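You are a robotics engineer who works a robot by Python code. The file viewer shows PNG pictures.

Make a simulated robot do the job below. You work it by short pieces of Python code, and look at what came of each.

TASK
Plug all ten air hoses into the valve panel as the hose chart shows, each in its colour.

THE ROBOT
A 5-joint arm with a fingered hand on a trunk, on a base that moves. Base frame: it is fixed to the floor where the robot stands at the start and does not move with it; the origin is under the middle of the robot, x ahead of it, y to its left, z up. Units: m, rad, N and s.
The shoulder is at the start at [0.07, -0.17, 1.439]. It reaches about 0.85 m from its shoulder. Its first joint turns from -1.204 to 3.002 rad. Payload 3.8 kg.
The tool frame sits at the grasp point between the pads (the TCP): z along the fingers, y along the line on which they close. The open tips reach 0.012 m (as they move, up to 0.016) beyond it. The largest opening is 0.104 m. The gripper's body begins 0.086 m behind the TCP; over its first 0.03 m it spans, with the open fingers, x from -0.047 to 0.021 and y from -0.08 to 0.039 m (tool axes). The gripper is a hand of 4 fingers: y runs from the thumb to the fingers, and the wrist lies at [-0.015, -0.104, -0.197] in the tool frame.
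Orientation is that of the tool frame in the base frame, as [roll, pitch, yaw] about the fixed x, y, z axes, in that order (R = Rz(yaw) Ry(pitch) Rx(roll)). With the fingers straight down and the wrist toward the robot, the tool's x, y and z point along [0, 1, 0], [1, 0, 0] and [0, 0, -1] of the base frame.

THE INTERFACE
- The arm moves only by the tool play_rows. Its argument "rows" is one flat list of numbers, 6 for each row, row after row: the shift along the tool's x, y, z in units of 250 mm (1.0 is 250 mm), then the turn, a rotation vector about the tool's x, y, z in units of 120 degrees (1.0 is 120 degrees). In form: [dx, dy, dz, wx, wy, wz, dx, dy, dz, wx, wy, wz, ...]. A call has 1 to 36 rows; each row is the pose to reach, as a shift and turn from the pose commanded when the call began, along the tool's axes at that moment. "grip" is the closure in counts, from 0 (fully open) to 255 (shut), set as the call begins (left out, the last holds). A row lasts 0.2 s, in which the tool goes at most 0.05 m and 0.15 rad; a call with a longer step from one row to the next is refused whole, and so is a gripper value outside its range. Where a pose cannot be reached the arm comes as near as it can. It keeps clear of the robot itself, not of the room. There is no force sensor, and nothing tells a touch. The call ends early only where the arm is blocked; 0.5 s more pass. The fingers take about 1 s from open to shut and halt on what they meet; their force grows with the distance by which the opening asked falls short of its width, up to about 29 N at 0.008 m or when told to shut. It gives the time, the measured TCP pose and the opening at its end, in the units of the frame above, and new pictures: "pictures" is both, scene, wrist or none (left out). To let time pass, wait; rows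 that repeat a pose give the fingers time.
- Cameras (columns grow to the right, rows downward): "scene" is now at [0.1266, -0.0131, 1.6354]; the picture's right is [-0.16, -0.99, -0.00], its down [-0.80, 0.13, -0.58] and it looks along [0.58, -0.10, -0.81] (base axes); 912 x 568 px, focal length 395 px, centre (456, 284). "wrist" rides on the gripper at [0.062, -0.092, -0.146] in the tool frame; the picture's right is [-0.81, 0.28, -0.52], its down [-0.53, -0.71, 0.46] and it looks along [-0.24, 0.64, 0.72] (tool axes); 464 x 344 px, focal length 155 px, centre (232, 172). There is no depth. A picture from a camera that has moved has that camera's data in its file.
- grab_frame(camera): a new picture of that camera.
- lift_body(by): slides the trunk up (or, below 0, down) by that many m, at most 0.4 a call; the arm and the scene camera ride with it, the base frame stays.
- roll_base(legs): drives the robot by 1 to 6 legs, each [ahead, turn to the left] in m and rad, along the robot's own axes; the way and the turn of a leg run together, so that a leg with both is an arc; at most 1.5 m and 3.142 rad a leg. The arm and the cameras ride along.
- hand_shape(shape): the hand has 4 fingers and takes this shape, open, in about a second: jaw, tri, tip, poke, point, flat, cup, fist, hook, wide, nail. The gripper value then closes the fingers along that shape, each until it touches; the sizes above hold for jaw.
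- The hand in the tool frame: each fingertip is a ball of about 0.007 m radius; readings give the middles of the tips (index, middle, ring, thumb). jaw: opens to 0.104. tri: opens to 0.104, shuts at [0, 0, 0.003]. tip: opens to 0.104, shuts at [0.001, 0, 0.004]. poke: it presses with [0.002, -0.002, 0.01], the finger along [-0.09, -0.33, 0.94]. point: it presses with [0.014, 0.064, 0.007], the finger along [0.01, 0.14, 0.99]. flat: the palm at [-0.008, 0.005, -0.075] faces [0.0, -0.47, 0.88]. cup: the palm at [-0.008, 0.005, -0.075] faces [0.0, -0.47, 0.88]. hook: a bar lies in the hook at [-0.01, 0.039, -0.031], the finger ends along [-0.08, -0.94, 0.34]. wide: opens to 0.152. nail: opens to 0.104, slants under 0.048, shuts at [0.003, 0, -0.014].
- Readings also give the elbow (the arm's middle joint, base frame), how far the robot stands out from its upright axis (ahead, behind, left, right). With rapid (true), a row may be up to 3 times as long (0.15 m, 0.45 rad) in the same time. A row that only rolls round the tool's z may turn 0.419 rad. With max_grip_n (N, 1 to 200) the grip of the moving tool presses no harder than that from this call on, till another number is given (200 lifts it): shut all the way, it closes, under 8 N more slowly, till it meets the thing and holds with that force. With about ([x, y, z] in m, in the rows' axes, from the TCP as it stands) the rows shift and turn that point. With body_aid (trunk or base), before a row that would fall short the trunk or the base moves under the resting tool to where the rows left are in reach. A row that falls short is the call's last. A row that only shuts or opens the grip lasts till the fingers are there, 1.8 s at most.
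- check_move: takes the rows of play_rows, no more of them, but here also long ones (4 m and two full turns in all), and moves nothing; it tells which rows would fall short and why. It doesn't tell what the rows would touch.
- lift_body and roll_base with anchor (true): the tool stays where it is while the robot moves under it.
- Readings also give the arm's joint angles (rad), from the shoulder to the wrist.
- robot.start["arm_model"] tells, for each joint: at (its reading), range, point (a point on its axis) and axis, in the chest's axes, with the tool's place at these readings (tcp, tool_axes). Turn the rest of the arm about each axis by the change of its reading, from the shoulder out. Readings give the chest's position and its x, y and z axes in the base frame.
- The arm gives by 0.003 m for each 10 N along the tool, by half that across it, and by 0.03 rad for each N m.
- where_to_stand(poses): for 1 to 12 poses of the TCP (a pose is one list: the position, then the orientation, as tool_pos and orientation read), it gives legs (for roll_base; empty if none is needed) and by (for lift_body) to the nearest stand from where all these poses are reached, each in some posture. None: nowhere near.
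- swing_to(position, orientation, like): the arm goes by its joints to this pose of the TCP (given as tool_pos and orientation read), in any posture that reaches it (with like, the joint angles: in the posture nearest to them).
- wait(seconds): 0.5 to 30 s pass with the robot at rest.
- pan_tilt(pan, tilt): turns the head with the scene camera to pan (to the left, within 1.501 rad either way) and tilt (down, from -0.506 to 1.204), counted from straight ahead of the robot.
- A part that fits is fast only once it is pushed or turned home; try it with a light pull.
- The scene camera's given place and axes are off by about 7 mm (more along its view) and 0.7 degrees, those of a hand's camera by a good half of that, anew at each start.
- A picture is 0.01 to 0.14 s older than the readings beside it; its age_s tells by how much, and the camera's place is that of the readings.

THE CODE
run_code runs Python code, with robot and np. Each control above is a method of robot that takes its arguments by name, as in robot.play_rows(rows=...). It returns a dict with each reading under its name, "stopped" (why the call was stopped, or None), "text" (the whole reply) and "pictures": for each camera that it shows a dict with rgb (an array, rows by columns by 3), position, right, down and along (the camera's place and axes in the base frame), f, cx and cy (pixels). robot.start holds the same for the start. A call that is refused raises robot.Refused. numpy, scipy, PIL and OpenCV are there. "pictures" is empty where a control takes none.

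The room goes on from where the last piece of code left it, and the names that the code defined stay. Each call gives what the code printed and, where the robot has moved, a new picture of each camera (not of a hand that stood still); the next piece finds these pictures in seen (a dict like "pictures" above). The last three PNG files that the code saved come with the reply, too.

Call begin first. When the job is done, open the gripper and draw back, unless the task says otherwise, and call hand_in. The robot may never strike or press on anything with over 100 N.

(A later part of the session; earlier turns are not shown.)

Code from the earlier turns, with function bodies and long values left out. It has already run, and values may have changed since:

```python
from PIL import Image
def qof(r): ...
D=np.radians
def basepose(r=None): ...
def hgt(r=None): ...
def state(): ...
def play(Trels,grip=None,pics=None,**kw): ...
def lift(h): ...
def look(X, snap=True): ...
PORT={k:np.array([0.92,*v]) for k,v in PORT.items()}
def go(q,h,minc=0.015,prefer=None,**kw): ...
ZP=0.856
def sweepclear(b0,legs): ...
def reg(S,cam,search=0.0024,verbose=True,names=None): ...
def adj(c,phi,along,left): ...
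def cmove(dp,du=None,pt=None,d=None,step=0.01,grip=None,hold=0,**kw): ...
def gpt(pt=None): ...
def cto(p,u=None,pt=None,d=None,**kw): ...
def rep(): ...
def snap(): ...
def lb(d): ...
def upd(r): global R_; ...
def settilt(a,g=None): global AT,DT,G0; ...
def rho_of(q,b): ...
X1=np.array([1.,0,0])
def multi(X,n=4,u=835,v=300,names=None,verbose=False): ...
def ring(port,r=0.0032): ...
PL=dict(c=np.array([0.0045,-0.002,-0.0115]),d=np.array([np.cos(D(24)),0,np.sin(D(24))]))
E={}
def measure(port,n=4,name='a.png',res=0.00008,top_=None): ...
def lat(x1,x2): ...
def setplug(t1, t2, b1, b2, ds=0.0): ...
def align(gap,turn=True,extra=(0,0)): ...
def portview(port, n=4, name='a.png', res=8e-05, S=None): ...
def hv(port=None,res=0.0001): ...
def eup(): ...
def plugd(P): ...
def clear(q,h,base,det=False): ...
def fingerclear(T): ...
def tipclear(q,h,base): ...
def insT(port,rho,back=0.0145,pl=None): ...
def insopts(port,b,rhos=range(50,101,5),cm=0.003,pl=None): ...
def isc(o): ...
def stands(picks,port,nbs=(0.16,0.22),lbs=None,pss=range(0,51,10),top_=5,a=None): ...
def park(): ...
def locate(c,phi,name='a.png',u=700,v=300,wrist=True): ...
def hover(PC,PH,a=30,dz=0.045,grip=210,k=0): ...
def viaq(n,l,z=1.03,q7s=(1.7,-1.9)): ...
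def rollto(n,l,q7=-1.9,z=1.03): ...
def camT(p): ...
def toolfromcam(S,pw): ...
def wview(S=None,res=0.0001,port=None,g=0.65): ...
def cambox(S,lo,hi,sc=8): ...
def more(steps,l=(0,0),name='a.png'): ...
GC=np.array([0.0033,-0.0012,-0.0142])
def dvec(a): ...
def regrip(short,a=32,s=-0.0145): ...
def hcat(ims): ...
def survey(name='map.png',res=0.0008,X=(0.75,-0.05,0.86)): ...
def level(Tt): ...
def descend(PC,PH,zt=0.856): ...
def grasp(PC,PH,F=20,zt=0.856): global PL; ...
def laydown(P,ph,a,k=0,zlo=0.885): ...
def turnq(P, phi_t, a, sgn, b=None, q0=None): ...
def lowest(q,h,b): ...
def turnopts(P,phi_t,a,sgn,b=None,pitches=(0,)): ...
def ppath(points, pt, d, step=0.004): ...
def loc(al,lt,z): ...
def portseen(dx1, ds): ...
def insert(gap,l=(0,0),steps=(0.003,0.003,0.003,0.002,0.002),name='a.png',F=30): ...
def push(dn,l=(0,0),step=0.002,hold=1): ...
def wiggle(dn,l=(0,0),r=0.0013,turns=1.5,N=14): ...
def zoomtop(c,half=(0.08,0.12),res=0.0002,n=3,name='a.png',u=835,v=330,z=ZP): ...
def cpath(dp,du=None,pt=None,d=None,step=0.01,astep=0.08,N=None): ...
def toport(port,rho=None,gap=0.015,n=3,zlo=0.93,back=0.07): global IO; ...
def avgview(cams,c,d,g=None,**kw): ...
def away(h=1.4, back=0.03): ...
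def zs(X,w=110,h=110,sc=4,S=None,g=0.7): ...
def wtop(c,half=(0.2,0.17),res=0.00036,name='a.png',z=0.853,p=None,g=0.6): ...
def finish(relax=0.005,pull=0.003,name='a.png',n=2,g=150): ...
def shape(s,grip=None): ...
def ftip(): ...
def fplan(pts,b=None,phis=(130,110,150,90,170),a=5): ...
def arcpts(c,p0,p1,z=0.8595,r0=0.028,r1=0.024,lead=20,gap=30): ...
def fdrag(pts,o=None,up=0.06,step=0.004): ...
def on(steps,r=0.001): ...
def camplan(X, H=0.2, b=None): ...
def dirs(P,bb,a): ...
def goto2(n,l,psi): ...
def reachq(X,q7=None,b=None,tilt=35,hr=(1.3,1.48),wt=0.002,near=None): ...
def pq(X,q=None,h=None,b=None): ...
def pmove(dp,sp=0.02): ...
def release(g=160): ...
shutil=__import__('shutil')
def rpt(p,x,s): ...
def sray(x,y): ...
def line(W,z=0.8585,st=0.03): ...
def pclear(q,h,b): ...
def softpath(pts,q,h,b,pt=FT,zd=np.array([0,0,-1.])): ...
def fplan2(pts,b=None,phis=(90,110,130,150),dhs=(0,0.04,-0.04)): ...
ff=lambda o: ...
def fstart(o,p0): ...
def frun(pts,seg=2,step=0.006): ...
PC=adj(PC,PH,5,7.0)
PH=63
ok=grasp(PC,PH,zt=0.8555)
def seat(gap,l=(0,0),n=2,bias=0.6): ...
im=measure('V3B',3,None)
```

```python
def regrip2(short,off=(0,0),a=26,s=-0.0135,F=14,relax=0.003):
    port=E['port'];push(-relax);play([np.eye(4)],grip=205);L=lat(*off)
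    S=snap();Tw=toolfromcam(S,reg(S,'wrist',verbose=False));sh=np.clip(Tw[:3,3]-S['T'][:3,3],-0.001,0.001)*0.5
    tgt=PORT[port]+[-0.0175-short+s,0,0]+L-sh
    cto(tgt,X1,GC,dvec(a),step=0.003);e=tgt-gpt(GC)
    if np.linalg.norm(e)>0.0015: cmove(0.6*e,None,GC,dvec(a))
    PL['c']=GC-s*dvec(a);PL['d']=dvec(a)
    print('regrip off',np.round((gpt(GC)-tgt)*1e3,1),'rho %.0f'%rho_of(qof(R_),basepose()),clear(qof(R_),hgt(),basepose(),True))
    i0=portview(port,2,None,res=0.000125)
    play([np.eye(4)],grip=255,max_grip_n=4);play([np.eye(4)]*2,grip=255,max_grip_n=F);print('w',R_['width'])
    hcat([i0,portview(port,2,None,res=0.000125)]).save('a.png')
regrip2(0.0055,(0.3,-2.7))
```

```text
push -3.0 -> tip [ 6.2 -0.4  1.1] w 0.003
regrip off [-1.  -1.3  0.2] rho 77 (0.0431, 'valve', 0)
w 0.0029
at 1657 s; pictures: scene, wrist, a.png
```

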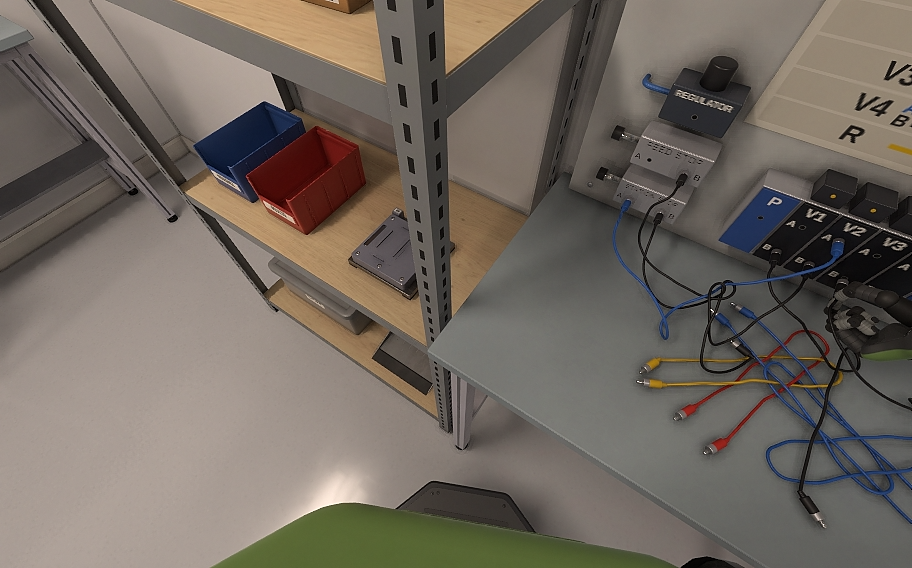

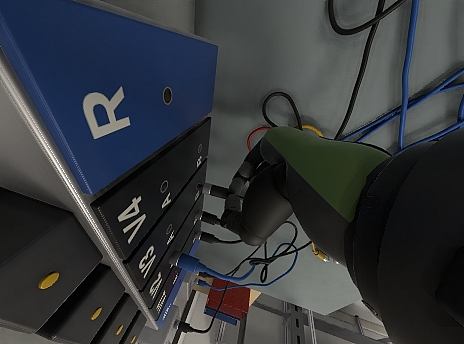

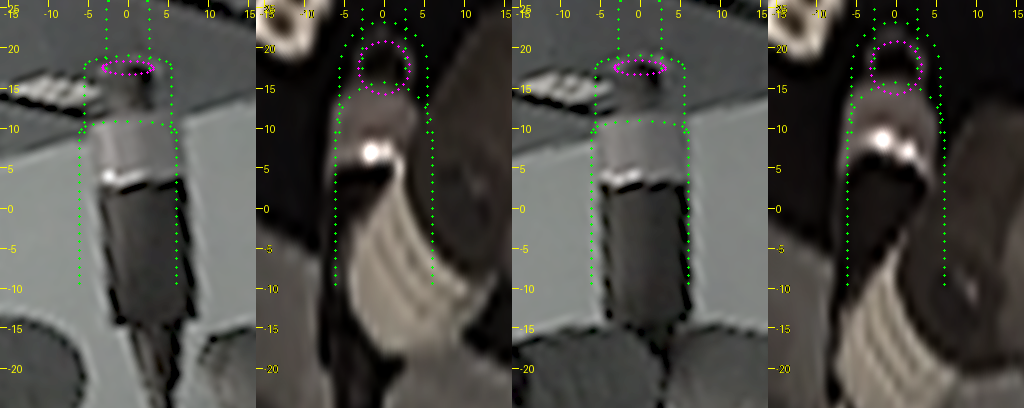

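```python
play([np.eye(4)]*2,grip=255,max_grip_n=20);push(0.001,(-0.6,2.0));on([(3,(0,0)),(3,(0,0))],r=0.0009)
```

```text
push 1.0 -> tip [ 3.1 -0.4 -0.3] w 0.0005
wiggle 3.0 -> tip [ 5.4  2.1 -2.6] w 0.0004
wiggle 3.0 -> tip [ 5.4  2.  -2.1] w 0.0004
(0.0411, 'valve', 0) rho 75
at 1668 s; pictures: scene, wrist, a.png
```

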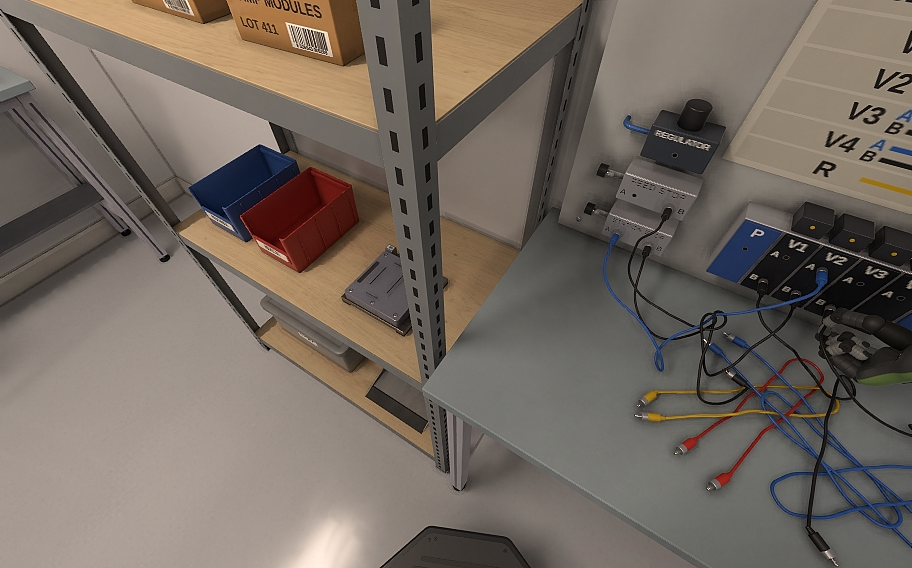

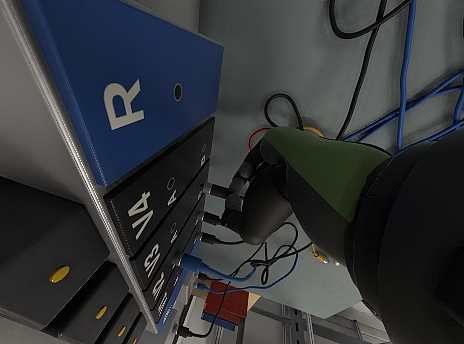

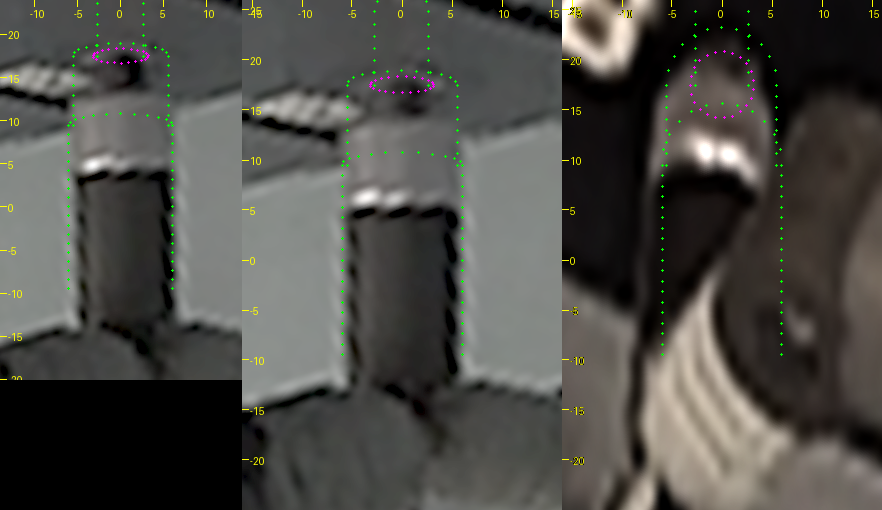

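```python
push(0,(-0.3,2.3));on([(2.5,(0,0.3)),(2,(0,0.3))],r=0.001)
```

```text
push 0.0 -> tip [ 7.7 -0.3 -0.8] w 0.0004
wiggle 2.5 -> tip [ 8.8 -0.8  0.5] w 0.0
wiggle 2.0 -> tip [ 9.  -0.5 -0.2] w 0.0005
(0.0385, 'valve', 7) rho 75
at 1679 s; pictures: scene, wrist, a.png
```

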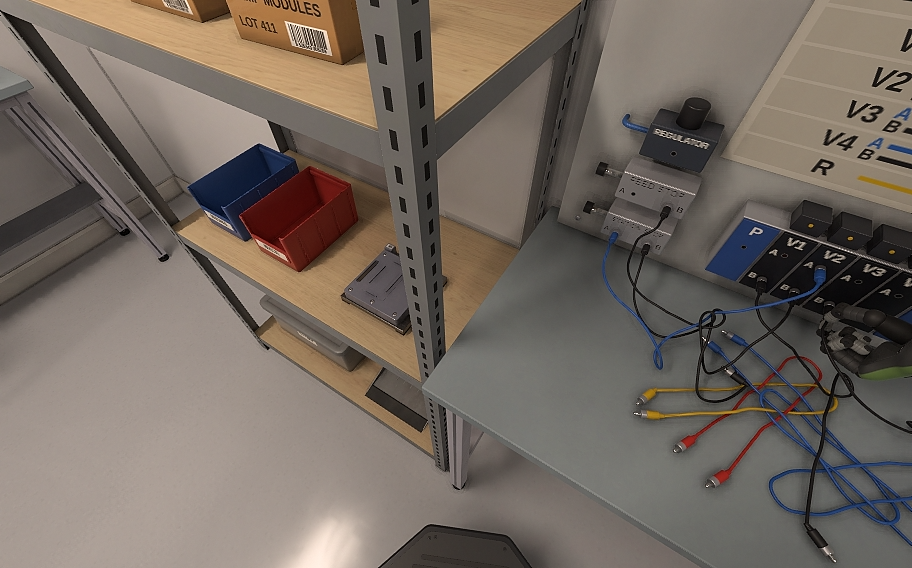

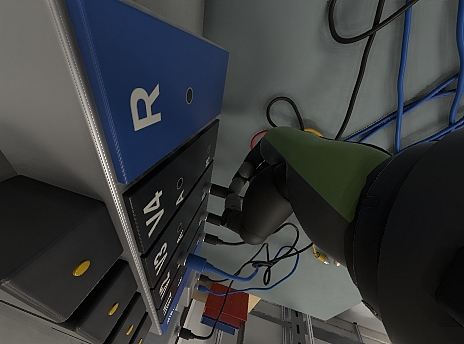

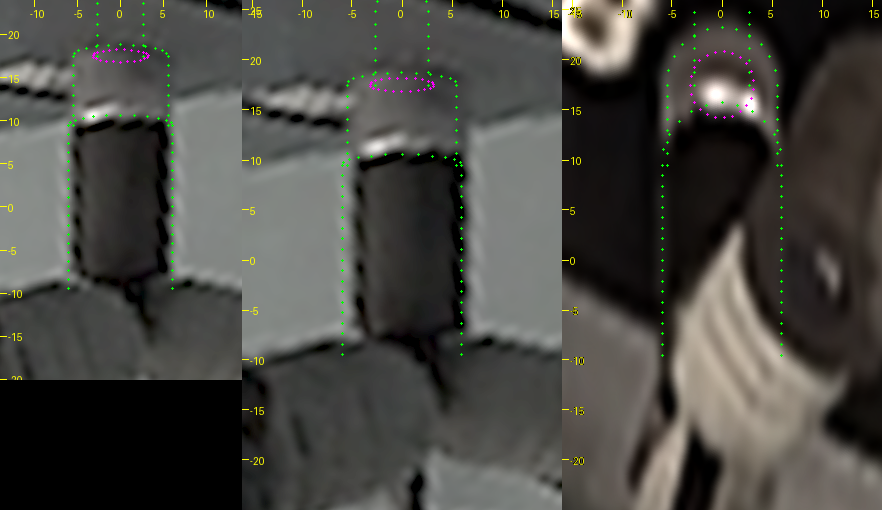

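```python
wiggle(0.0015,r=0.0006,N=8,turns=1);finish(0.006,g=170)
```

```text
wiggle 1.5 -> tip [8.8 1.4 0.3] w 0.0007
push -6.0 -> tip [ 9.8 -0.4 -0.4] w 0.0002
push -3.0 -> tip [ 8.7 -1.   2.6] w 0.0003
push -1.0 -> tip [ 8.5 -0.9  2.5] w 0.0003
push 2.1 -> tip [ 8.7 -1.   2.3] w 0.0003
at 1691 s; pictures: scene, wrist, a.png
```

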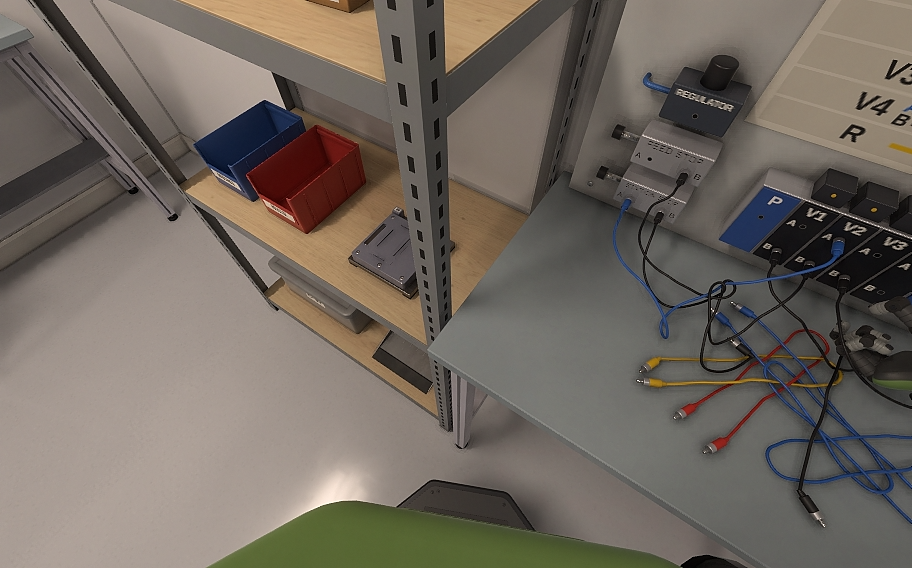

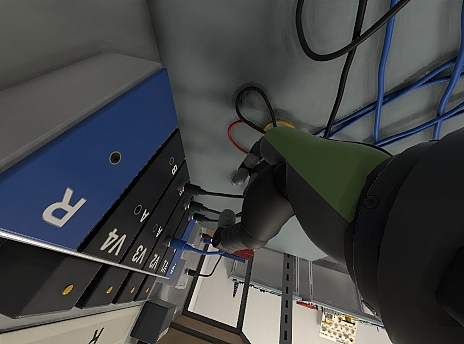

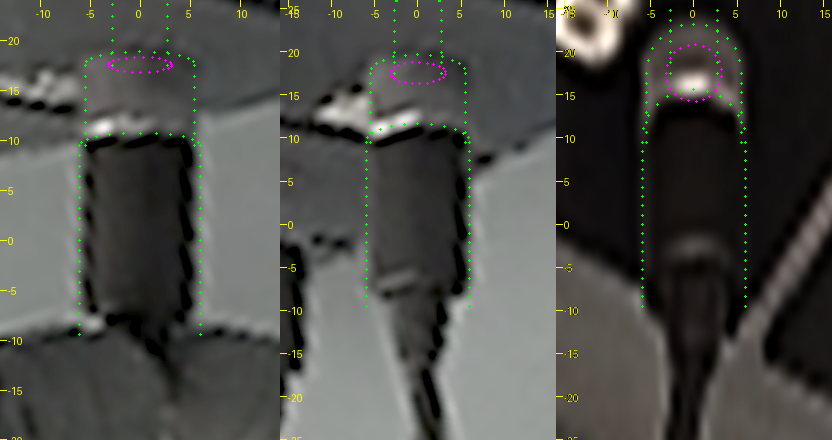

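```python
i0=zs(gpt()+[-0.0,0.0,-0.03],50,50,6,g=0.6);lb(0.04);i1=zs(gpt()+[0.0,0.0,-0.06],50,50,6,g=0.6);hcat([i0,i1]).save('a.png')
```

```text
at 1692 s; pictures: scene, wrist, a.png
```

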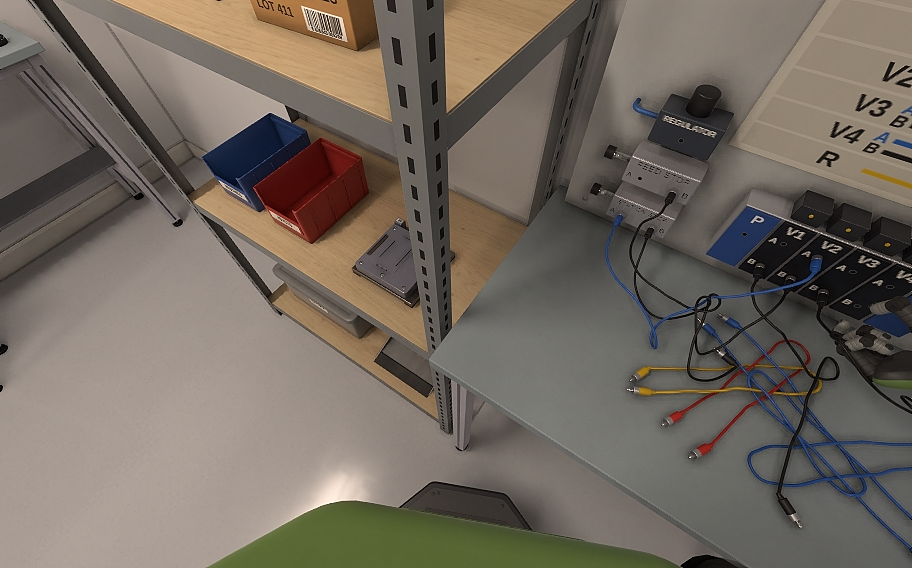

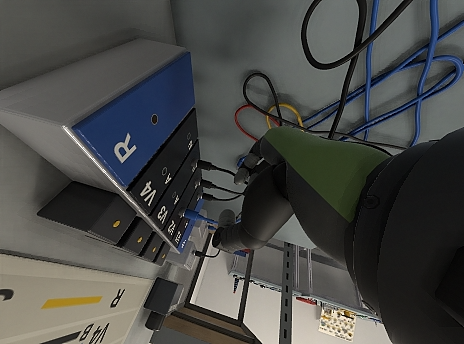

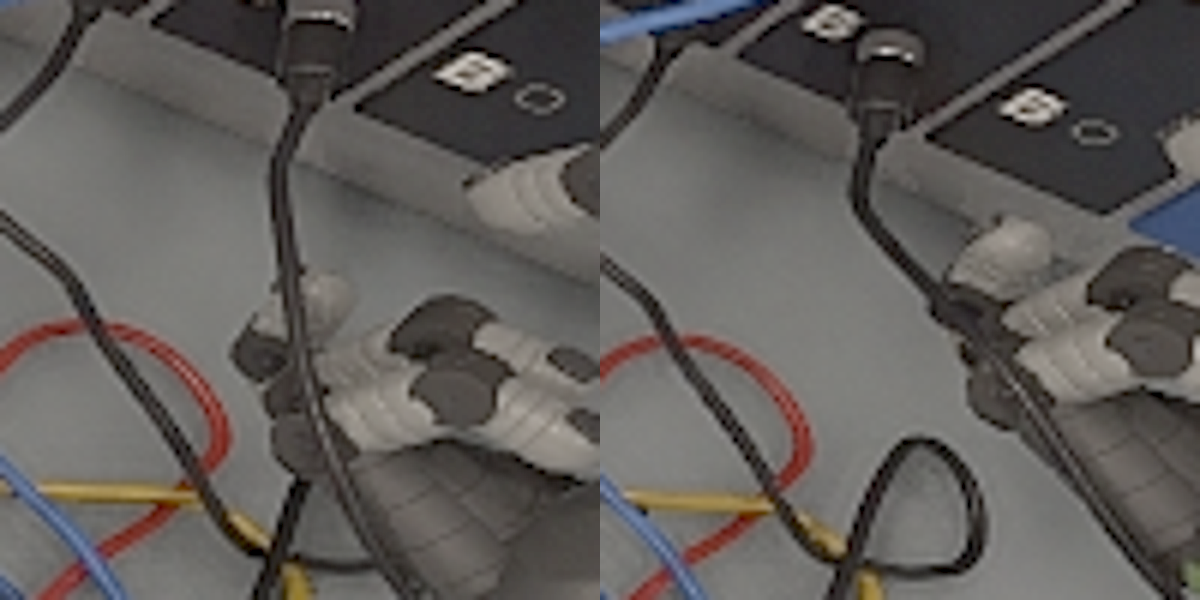

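```python
lb(0.05);i0=zs(gpt()+[0.0,0.0,-0.08],60,60,4,g=0.6);Image.fromarray(i0).save('b.png');play([np.eye(4)],grip=210);lift(1.45)
zoomtop((0.745,-0.14),half=(0.19,0.28),res=0.00042,u=520,v=330)
```

```text
at 1700 s; pictures: scene, wrist, b.png, a.png
```

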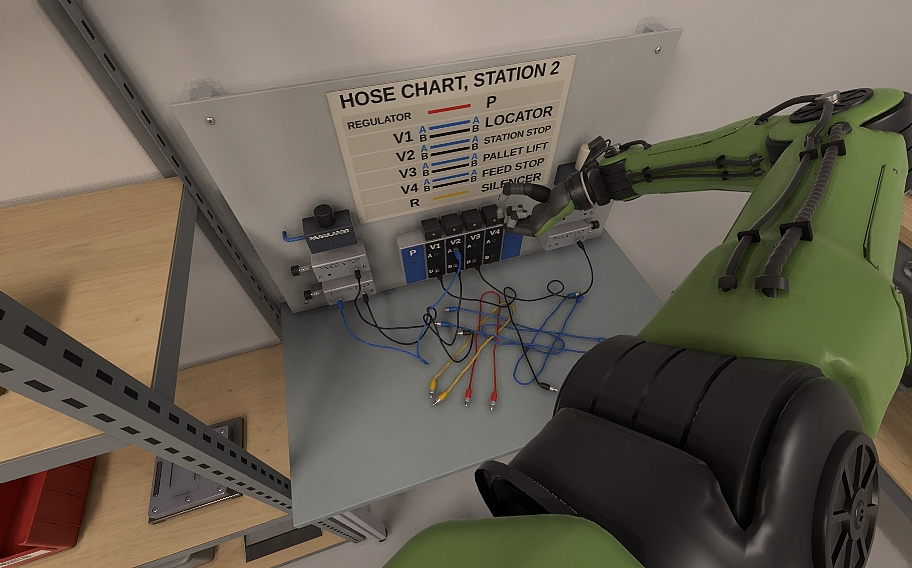

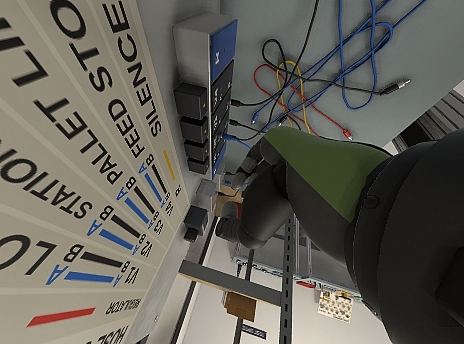

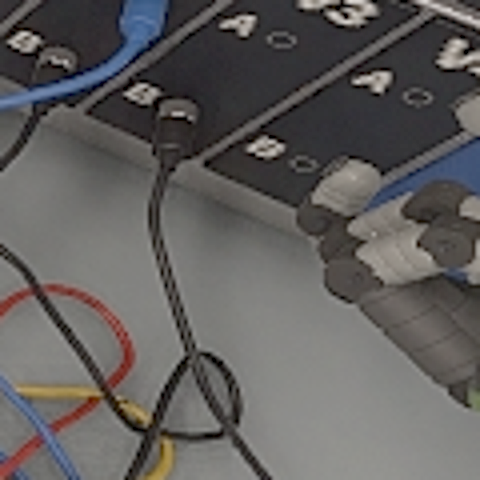

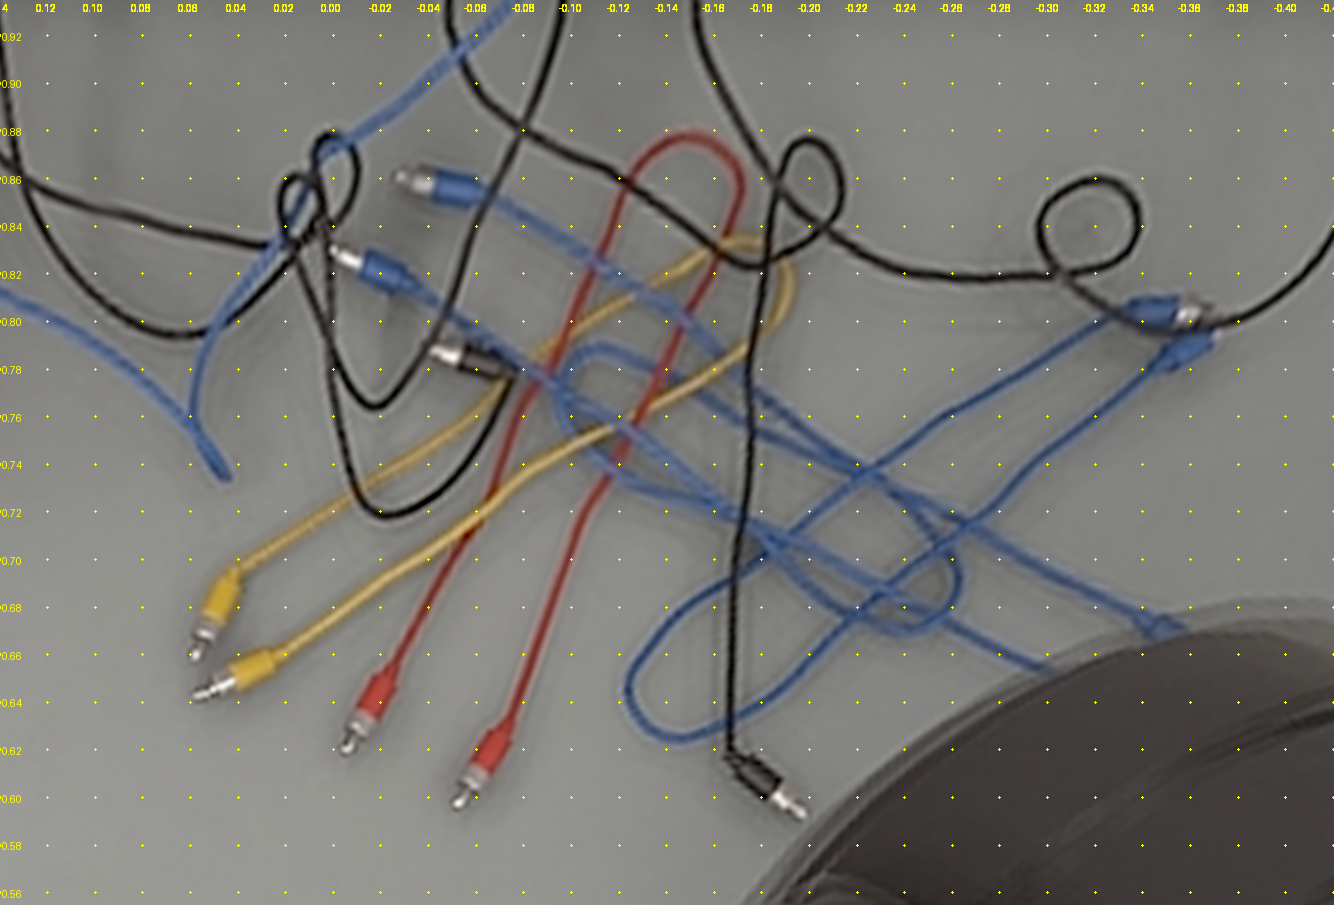

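```python
import inspect
state()
ok=park();state()
S,ps=survey(X=(0.75,-0.1,0.86))
```

```text
t=1700 base n 0.223 l 0.104 psi 25.1 h 1.450 q [-0.719  1.604  1.356  0.778 -1.936] tcp [ 0.8522 -0.1319  1.1658] w 0.0182 out [0.472, 0.272, 0.309, 0.659]
t=1708 base n 0.222 l 0.105 psi 25.1 h 1.420 q [-0.696  1.295  2.108 -0.312  1.389] tcp [ 0.7217 -0.0097  1.0379] w 0.0182 out [0.45, 0.272, 0.309, 0.571]
at 1709 s; pictures: scene, wrist, map.png
```

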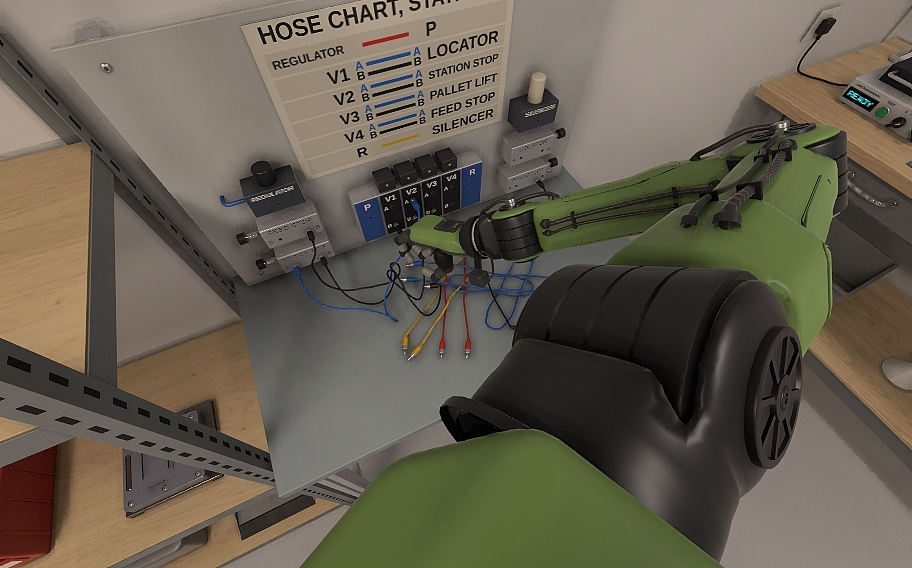

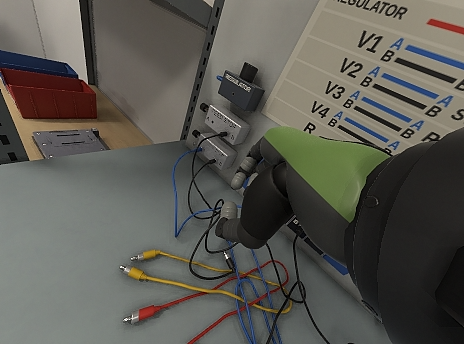

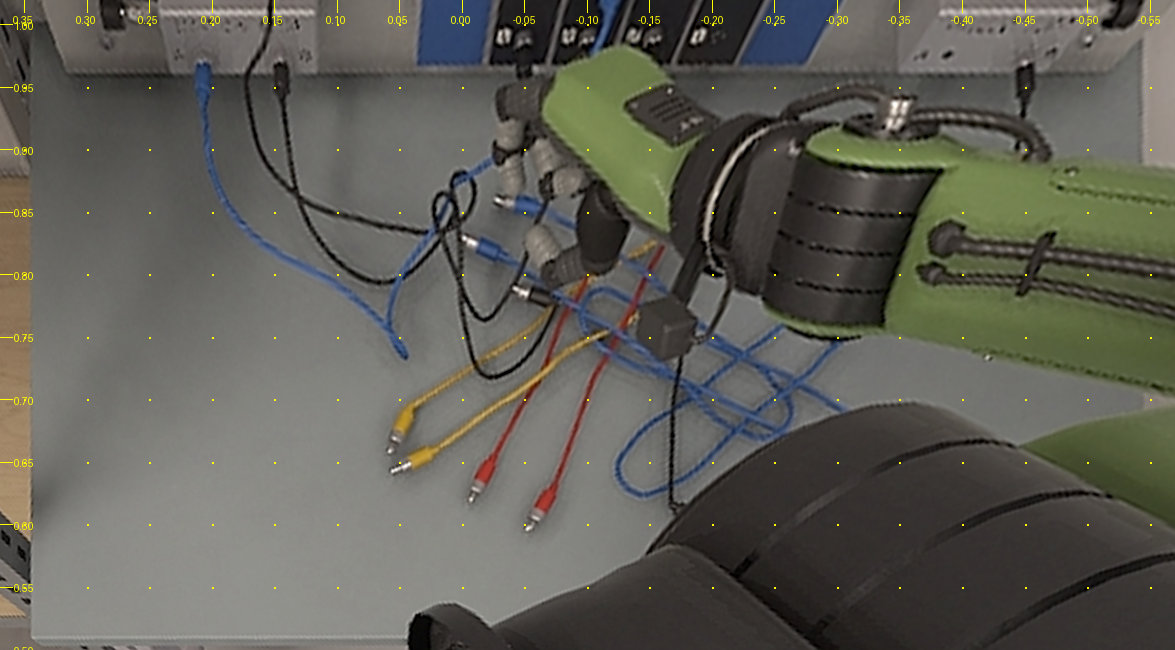

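```python
s,q,h=camplan([0.77,-0.09,0.856],H=0.24);print(s,q,h)
print(go(q,h));state()
wtop((0.76,-0.1),half=(0.2,0.3),res=0.0005,name='a.png')
```

```text
0.6344804565110335 [-1.0583  2.4389  1.9252 -0.3583  0.0188] 1.346247341231545
True
t=1716 base n 0.223 l 0.104 psi 25.1 h 1.347 q [-1.063  2.447  1.923 -0.363  0.026] tcp [ 0.857  -0.0151  0.9969] w 0.0182 out [0.531, 0.272, 0.309, 0.461]
at 1716 s; pictures: scene, wrist, a.png
```

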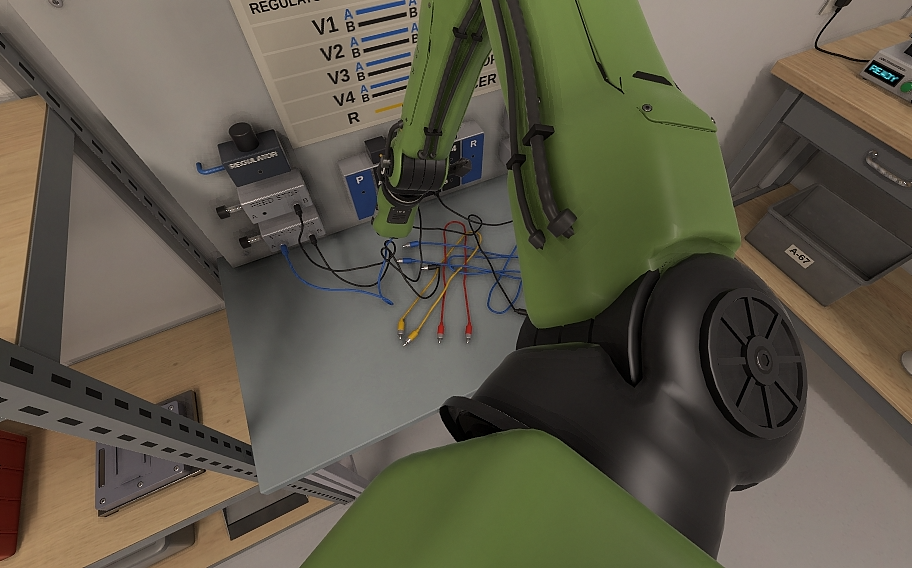

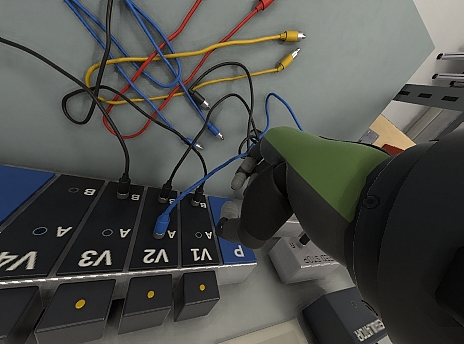

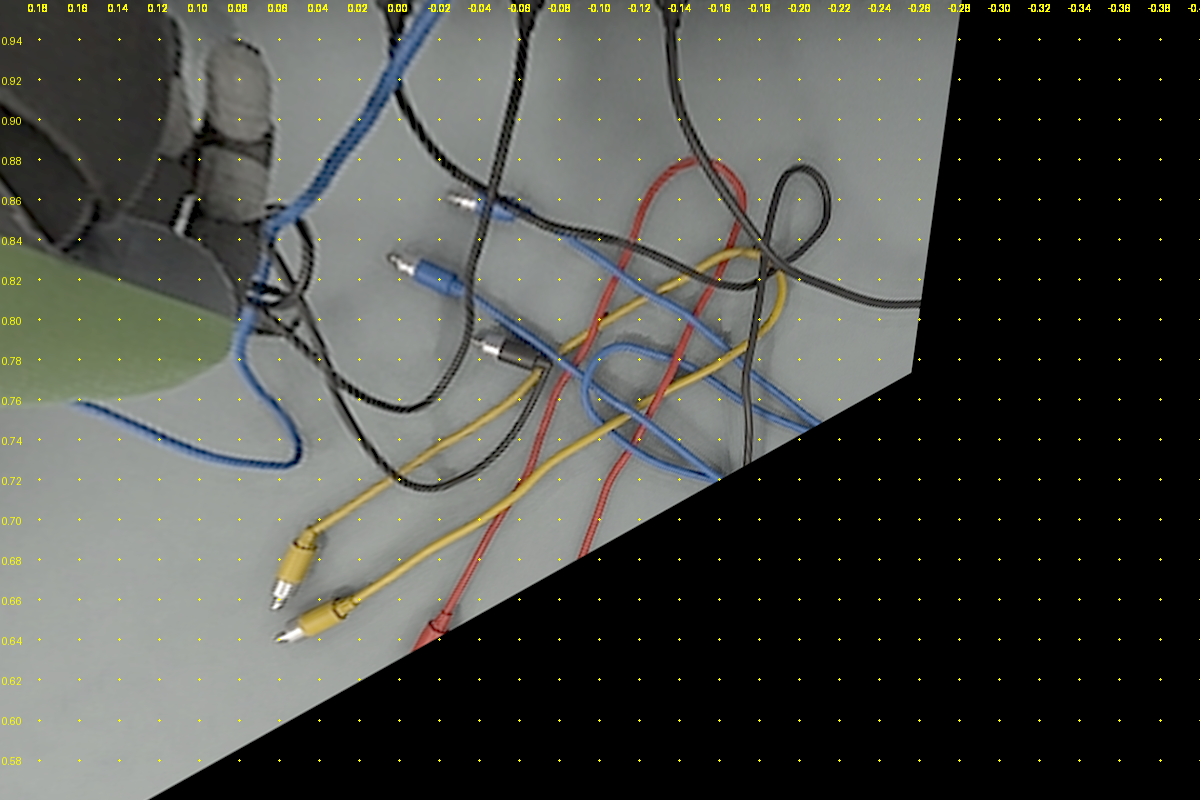

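```python
print(park())
settilt(30)
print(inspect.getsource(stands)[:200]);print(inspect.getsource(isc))
print(dirs((0.62,-0.067),basepose(),30))
res=stands([((0.62,-0.067,ZP),155,30)],'P',nbs=(0.2,0.23),lbs=np.arange(0.05,0.36,0.05),pss=(20,30,40))
```

```text
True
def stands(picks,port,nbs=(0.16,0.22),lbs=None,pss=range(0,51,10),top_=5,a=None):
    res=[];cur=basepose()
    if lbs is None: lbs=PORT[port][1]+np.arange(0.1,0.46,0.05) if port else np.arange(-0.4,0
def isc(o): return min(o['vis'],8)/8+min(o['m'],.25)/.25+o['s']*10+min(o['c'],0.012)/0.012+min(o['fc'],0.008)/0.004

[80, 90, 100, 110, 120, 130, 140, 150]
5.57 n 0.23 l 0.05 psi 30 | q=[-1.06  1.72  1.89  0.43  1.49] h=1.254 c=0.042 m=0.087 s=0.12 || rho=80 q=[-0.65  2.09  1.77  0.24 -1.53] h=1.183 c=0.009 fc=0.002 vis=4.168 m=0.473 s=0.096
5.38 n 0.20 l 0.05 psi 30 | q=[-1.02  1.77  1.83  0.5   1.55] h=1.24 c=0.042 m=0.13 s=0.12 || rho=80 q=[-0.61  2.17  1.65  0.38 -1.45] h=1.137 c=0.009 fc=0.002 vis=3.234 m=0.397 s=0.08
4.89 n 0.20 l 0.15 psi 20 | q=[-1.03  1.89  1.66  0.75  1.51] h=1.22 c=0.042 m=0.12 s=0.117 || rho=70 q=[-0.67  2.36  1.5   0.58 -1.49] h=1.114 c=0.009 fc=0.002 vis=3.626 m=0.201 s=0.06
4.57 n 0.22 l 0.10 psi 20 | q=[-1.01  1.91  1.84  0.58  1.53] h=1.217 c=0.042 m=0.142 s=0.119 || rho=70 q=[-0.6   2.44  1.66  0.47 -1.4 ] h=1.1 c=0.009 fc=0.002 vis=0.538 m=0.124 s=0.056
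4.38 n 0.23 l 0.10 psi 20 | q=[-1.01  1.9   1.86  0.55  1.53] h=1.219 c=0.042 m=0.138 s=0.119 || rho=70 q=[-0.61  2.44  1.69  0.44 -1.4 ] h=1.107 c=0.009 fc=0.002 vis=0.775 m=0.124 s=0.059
at 1723 s; pictures: scene, wrist
```

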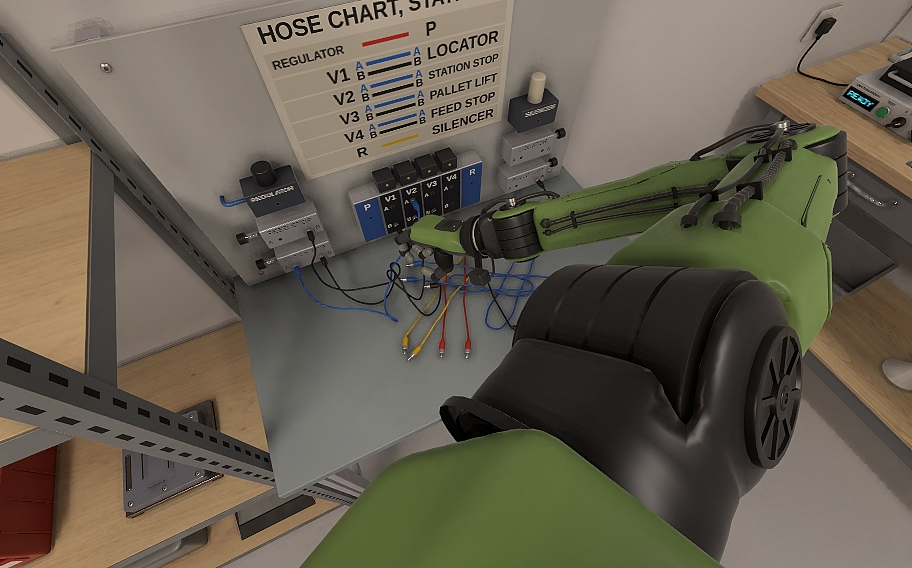

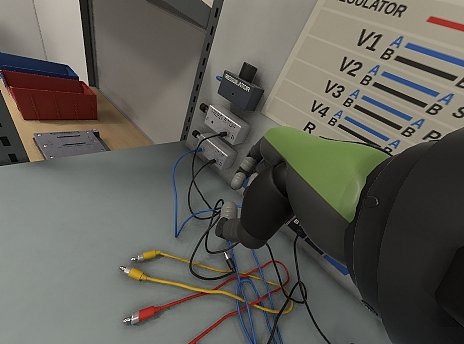

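```python
for n_,l_,ps_ in [(0.225,0.105,25),(0.23,0.15,30),(0.23,0.2,30),(0.23,0.25,30),(0.23,0.2,35),(0.23,0.12,35),(0.23,0.28,35)]:
    I=insopts('P',(n_,l_,D(ps_)),range(55,86,5))
    print(n_,l_,ps_,[(o['rho'],round(o['vis'],1),round(o['m'],2),round(o['s'],3),round(o['fc'],4),round(o['h'],2)) for o in I])
locate((0.62,-0.067),155,u=640,v=300)
```

```text
0.225 0.105 25 [(55, -5.6, 0.11, np.float64(0.104), 0.008, np.float64(1.3)), (60, -9.1, 0.19, np.float64(0.102), 0.0048, np.float64(1.27)), (65, -6.1, 0.26, np.float64(0.099), 0.0025, np.float64(1.24)), (70, -1.1, 0.32, np.float64(0.095), 0.0016, np.float64(1.21)), (75, 4.0, 0.38, np.float64(0.09), 0.0023, np.float64(1.18)), (80, 8.4, 0.43, np.float64(0.083), 0.0022, np.float64(1.15)), (85, 10.0, 0.47, np.float64(0.072), -0.0024, np.float64(1.12))]
0.23 0.15 30 [(60, -3.4, 0.12, np.float64(0.105), 0.0048, np.float64(1.33)), (65, 0.1, 0.19, np.float64(0.104), 0.0025, np.float64(1.31)), (70, 4.5, 0.26, np.float64(0.103), 0.0016, np.float64(1.3)), (75, 9.2, 0.32, np.float64(0.102), 0.0023, np.float64(1.28)), (80, 10.9, 0.38, np.float64(0.102), 0.0022, np.float64(1.26)), (85, 11.2, 0.43, np.float64(0.101), -0.0024, np.float64(1.25))]
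0.23 0.2 30 [(60, 0.4, 0.11, np.float64(0.103), 0.0048, np.float64(1.34)), (65, 4.6, 0.17, np.float64(0.102), 0.0025, np.float64(1.33)), (70, 8.8, 0.23, np.float64(0.102), 0.0016, np.float64(1.31)), (75, 9.3, 0.29, np.float64(0.101), 0.0023, np.float64(1.3)), (80, 9.6, 0.34, np.float64(0.101), 0.0022, np.float64(1.28)), (85, 9.9, 0.4, np.float64(0.1), -0.0024, np.float64(1.27))]
0.23 0.25 30 [(60, 4.1, 0.09, np.float64(0.1), 0.0048, np.float64(1.35)), (65, 7.8, 0.15, np.float64(0.099), 0.0025, np.float64(1.34)), (70, 8.0, 0.21, np.float64(0.099), 0.0016, np.float64(1.32)), (75, 8.3, 0.27, np.float64(0.098), 0.0023, np.float64(1.31)), (80, 8.6, 0.32, np.float64(0.097), 0.0022, np.float64(1.29)), (85, 8.9, 0.38, np.float64(0.097), -0.0024, np.float64(1.27))]
0.23 0.2 35 [(60, 1.9, 0.08, np.float64(0.104), 0.0048, np.float64(1.37)), (65, 6.7, 0.14, np.float64(0.103), 0.0025, np.float64(1.36)), (70, 7.3, 0.2, np.float64(0.103), 0.0016, np.float64(1.35)), (75, 7.5, 0.26, np.float64(0.103), 0.0023, np.float64(1.34)), (80, 7.7, 0.31, np.float64(0.103), 0.0022, np.float64(1.32)), (85, 8.0, 0.36, np.float64(0.104), -0.0024, np.float64(1.31))]
0.23 0.12 35 [(60, -4.6, 0.1, np.float64(0.106), 0.0048, np.float64(1.35)), (65, -0.5, 0.17, np.float64(0.106), 0.0025, np.float64(1.34)), (70, 4.1, 0.23, np.float64(0.106), 0.0016, np.float64(1.32)), (75, 9.0, 0.29, np.float64(0.105), 0.0023, np.float64(1.31)), (80, 9.7, 0.35, np.float64(0.105), 0.0022, np.float64(1.3)), (85, 9.9, 0.4, np.float64(0.106), -0.0024, np.float64(1.29))]
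0.23 0.28 35 [(60, 5.6, 0.07, np.float64(0.099), 0.0048, np.float64(1.38)), (65, 5.8, 0.13, np.float64(0.098), 0.0025, np.float64(1.36)), (70, 6.0, 0.18, np.float64(0.097), 0.0016, np.float64(1.35)), (75, 6.3, 0.24, np.float64(0.097), 0.0023, np.float64(1.34)), (80, 6.5, 0.29, np.float64(0.096), 0.0022, np.float64(1.32)), (85, 6.8, 0.34, np.float64(0.096), -0.0024, np.float64(1.31))]
at 1724 s; pictures: scene, wrist, a.png
```

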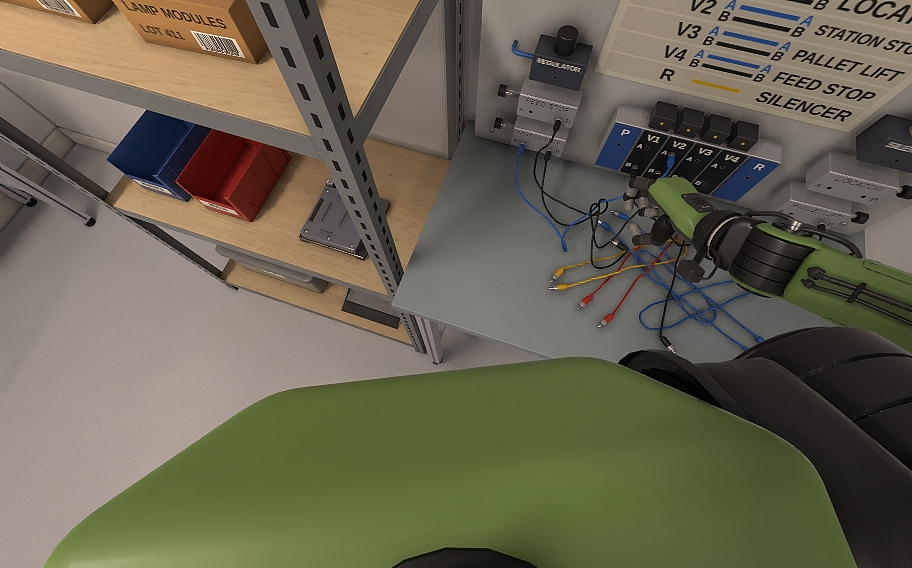

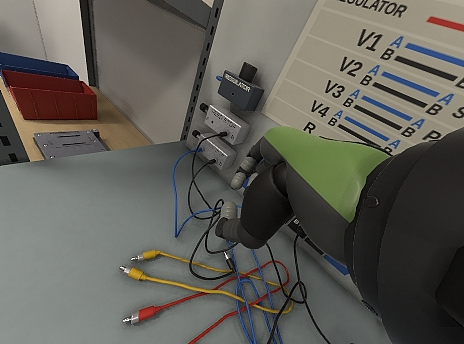

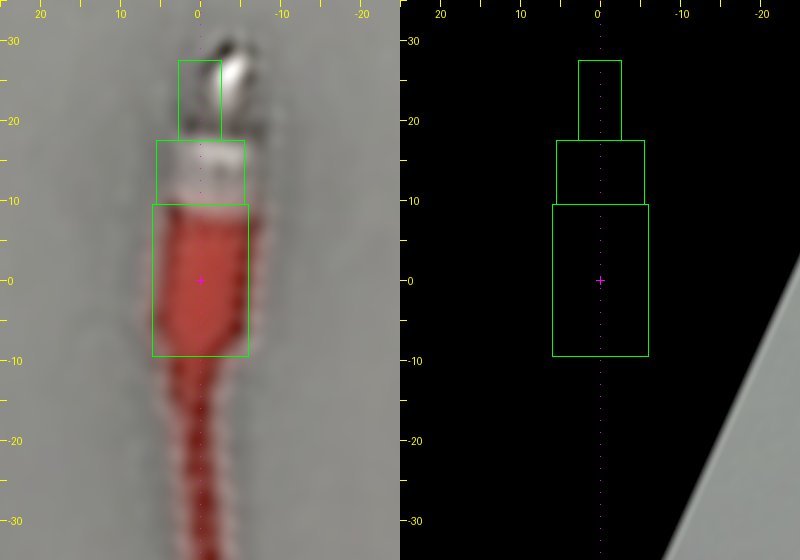

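```python
PC=adj((0.62,-0.067),155,0,-0.6);PH=149
hover(PC,PH,30);rep()
locate(PC,PH,u=640,v=300)
```

```text
q=[-1.06  1.71  1.8   0.51  1.5 ] h=1.258 c=0.044 m=0.092 s=0.12
G [ 0.6167 -0.0678  0.9029] phi 148.9 pitch 0.3 ytilt -0.4 h 1.303 w 0.0182 tips [ 0.0037  0.017  -0.0141  0.0015 -0.0173 -0.0149] tipz [0.9029 0.9027]
at 1730 s; pictures: scene, wrist, a.png
```

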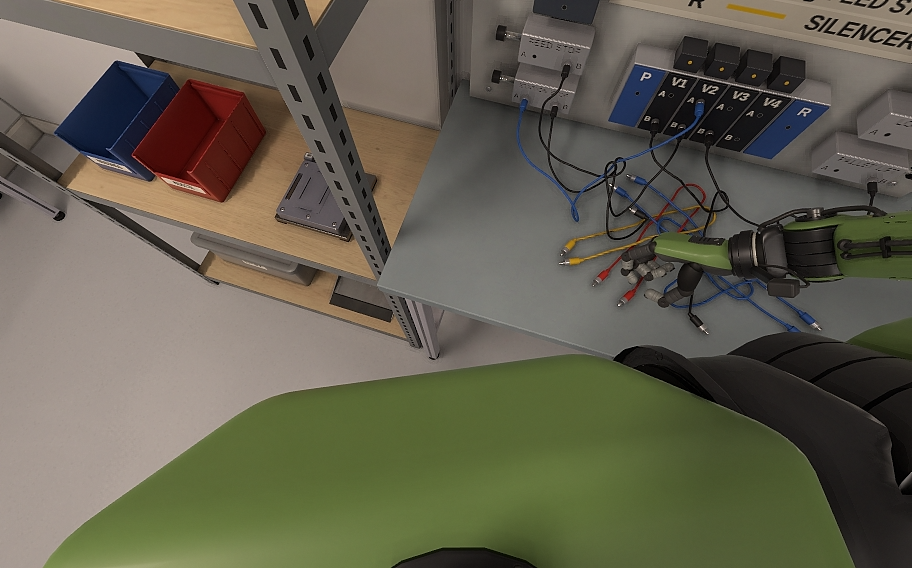

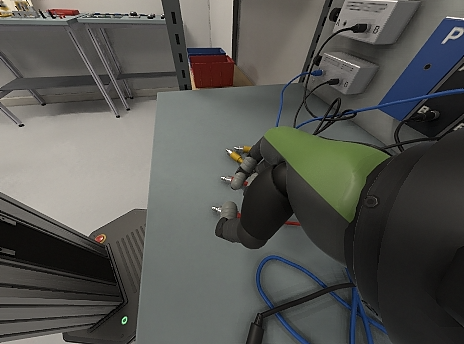

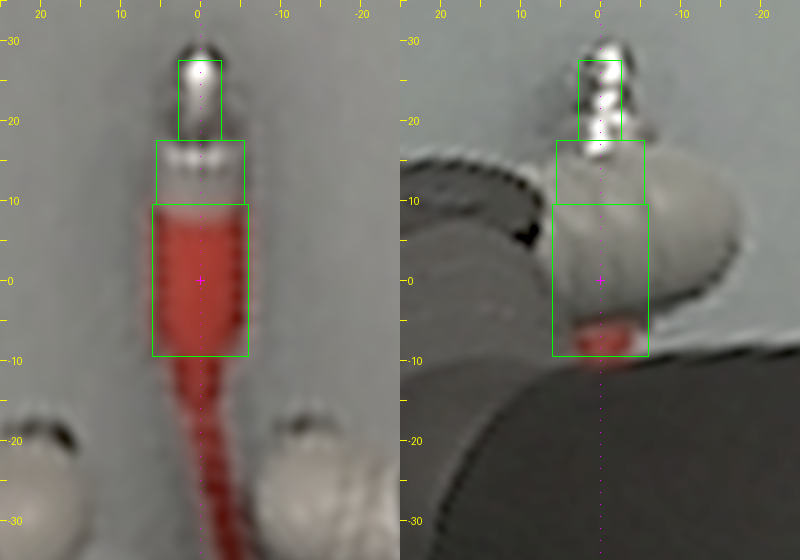

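```python
PC=adj(PC,PH,0,-0.3)
print(grasp(PC,PH,20,0.8558))
```

```text
G [ 0.6201 -0.0647  0.8583] phi 149.1 pitch 0.1 ytilt -0.0 h 1.256 w 0.0185 tips [ 0.0031  0.0145 -0.015   0.0042 -0.0166 -0.0157] tipz [0.8589 0.8601]
G [ 0.6214 -0.0647  0.8576] phi 149.1 pitch -0.0 ytilt 0.1 h 1.256 w 0.0103 tips [ 0.0044  0.0105 -0.0144  0.0039 -0.0131 -0.015 ] tipz [0.8584 0.8586]
G [ 0.6198 -0.0662  0.8888] phi 149.0 pitch 0.2 ytilt 0.0 h 1.289 w 0.0069 tips [ 0.0041  0.0088 -0.0141  0.0028 -0.0116 -0.0146] tipz [0.8892 0.8889]
True
at 1736 s; pictures: scene, wrist, a.png
```

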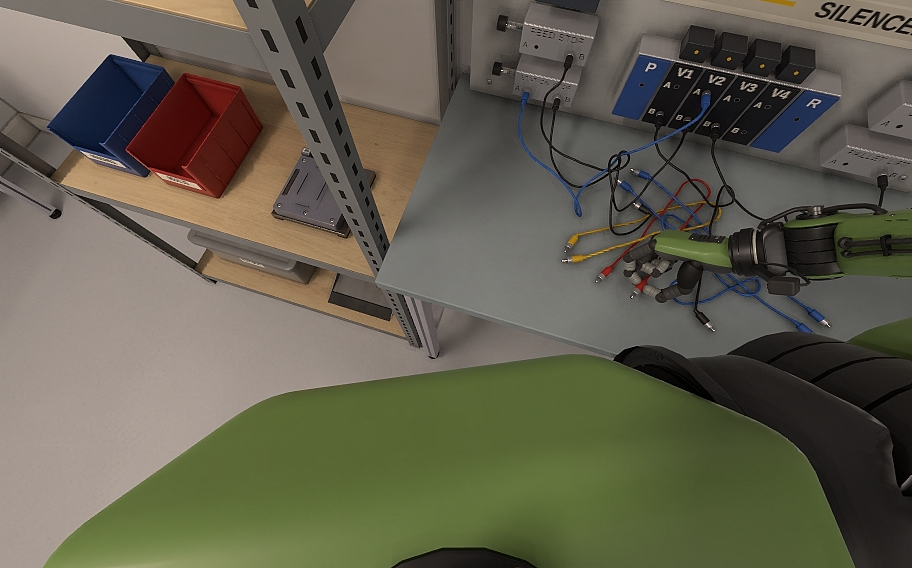

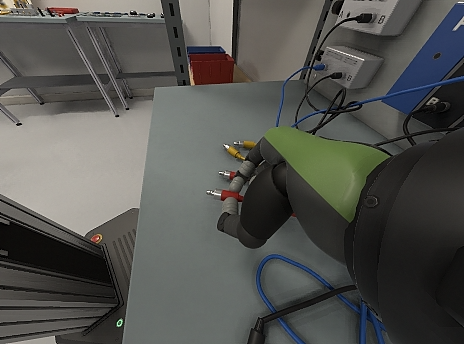

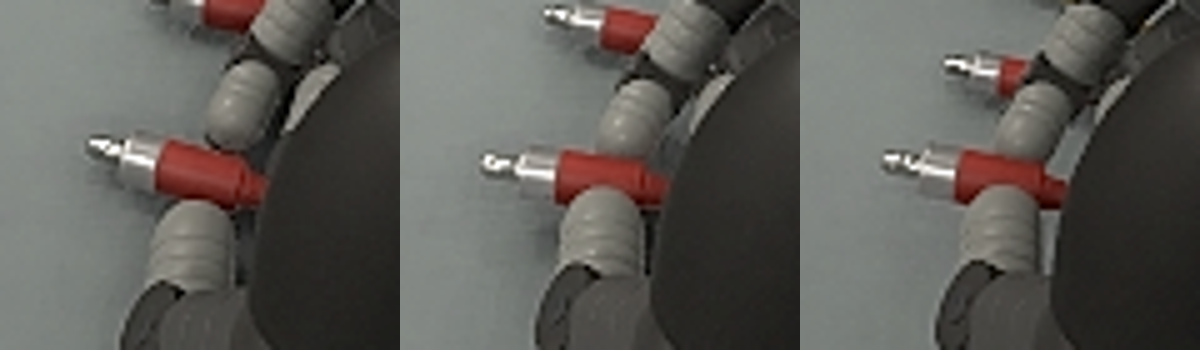

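```python
lb(0.05);print(sweepclear(basepose(),[[-0.35,0]]))
ims=[]
for k in range(2):
    upd(robot.roll_base(legs=[[-0.1,0]]));look((0.72,-0.1,0.86));ims.append(zs((0.72,-0.08,0.86),w=100,h=90,sc=3));print(R_['width'],gpt())
hcat(ims).save('a.png')
```

```text
0.0804898935104928
0.0068 [ 0.5285 -0.1085  0.9372]
0.0068 [ 0.4395 -0.1512  0.9382]
at 1745 s; pictures: scene, wrist, a.png
```

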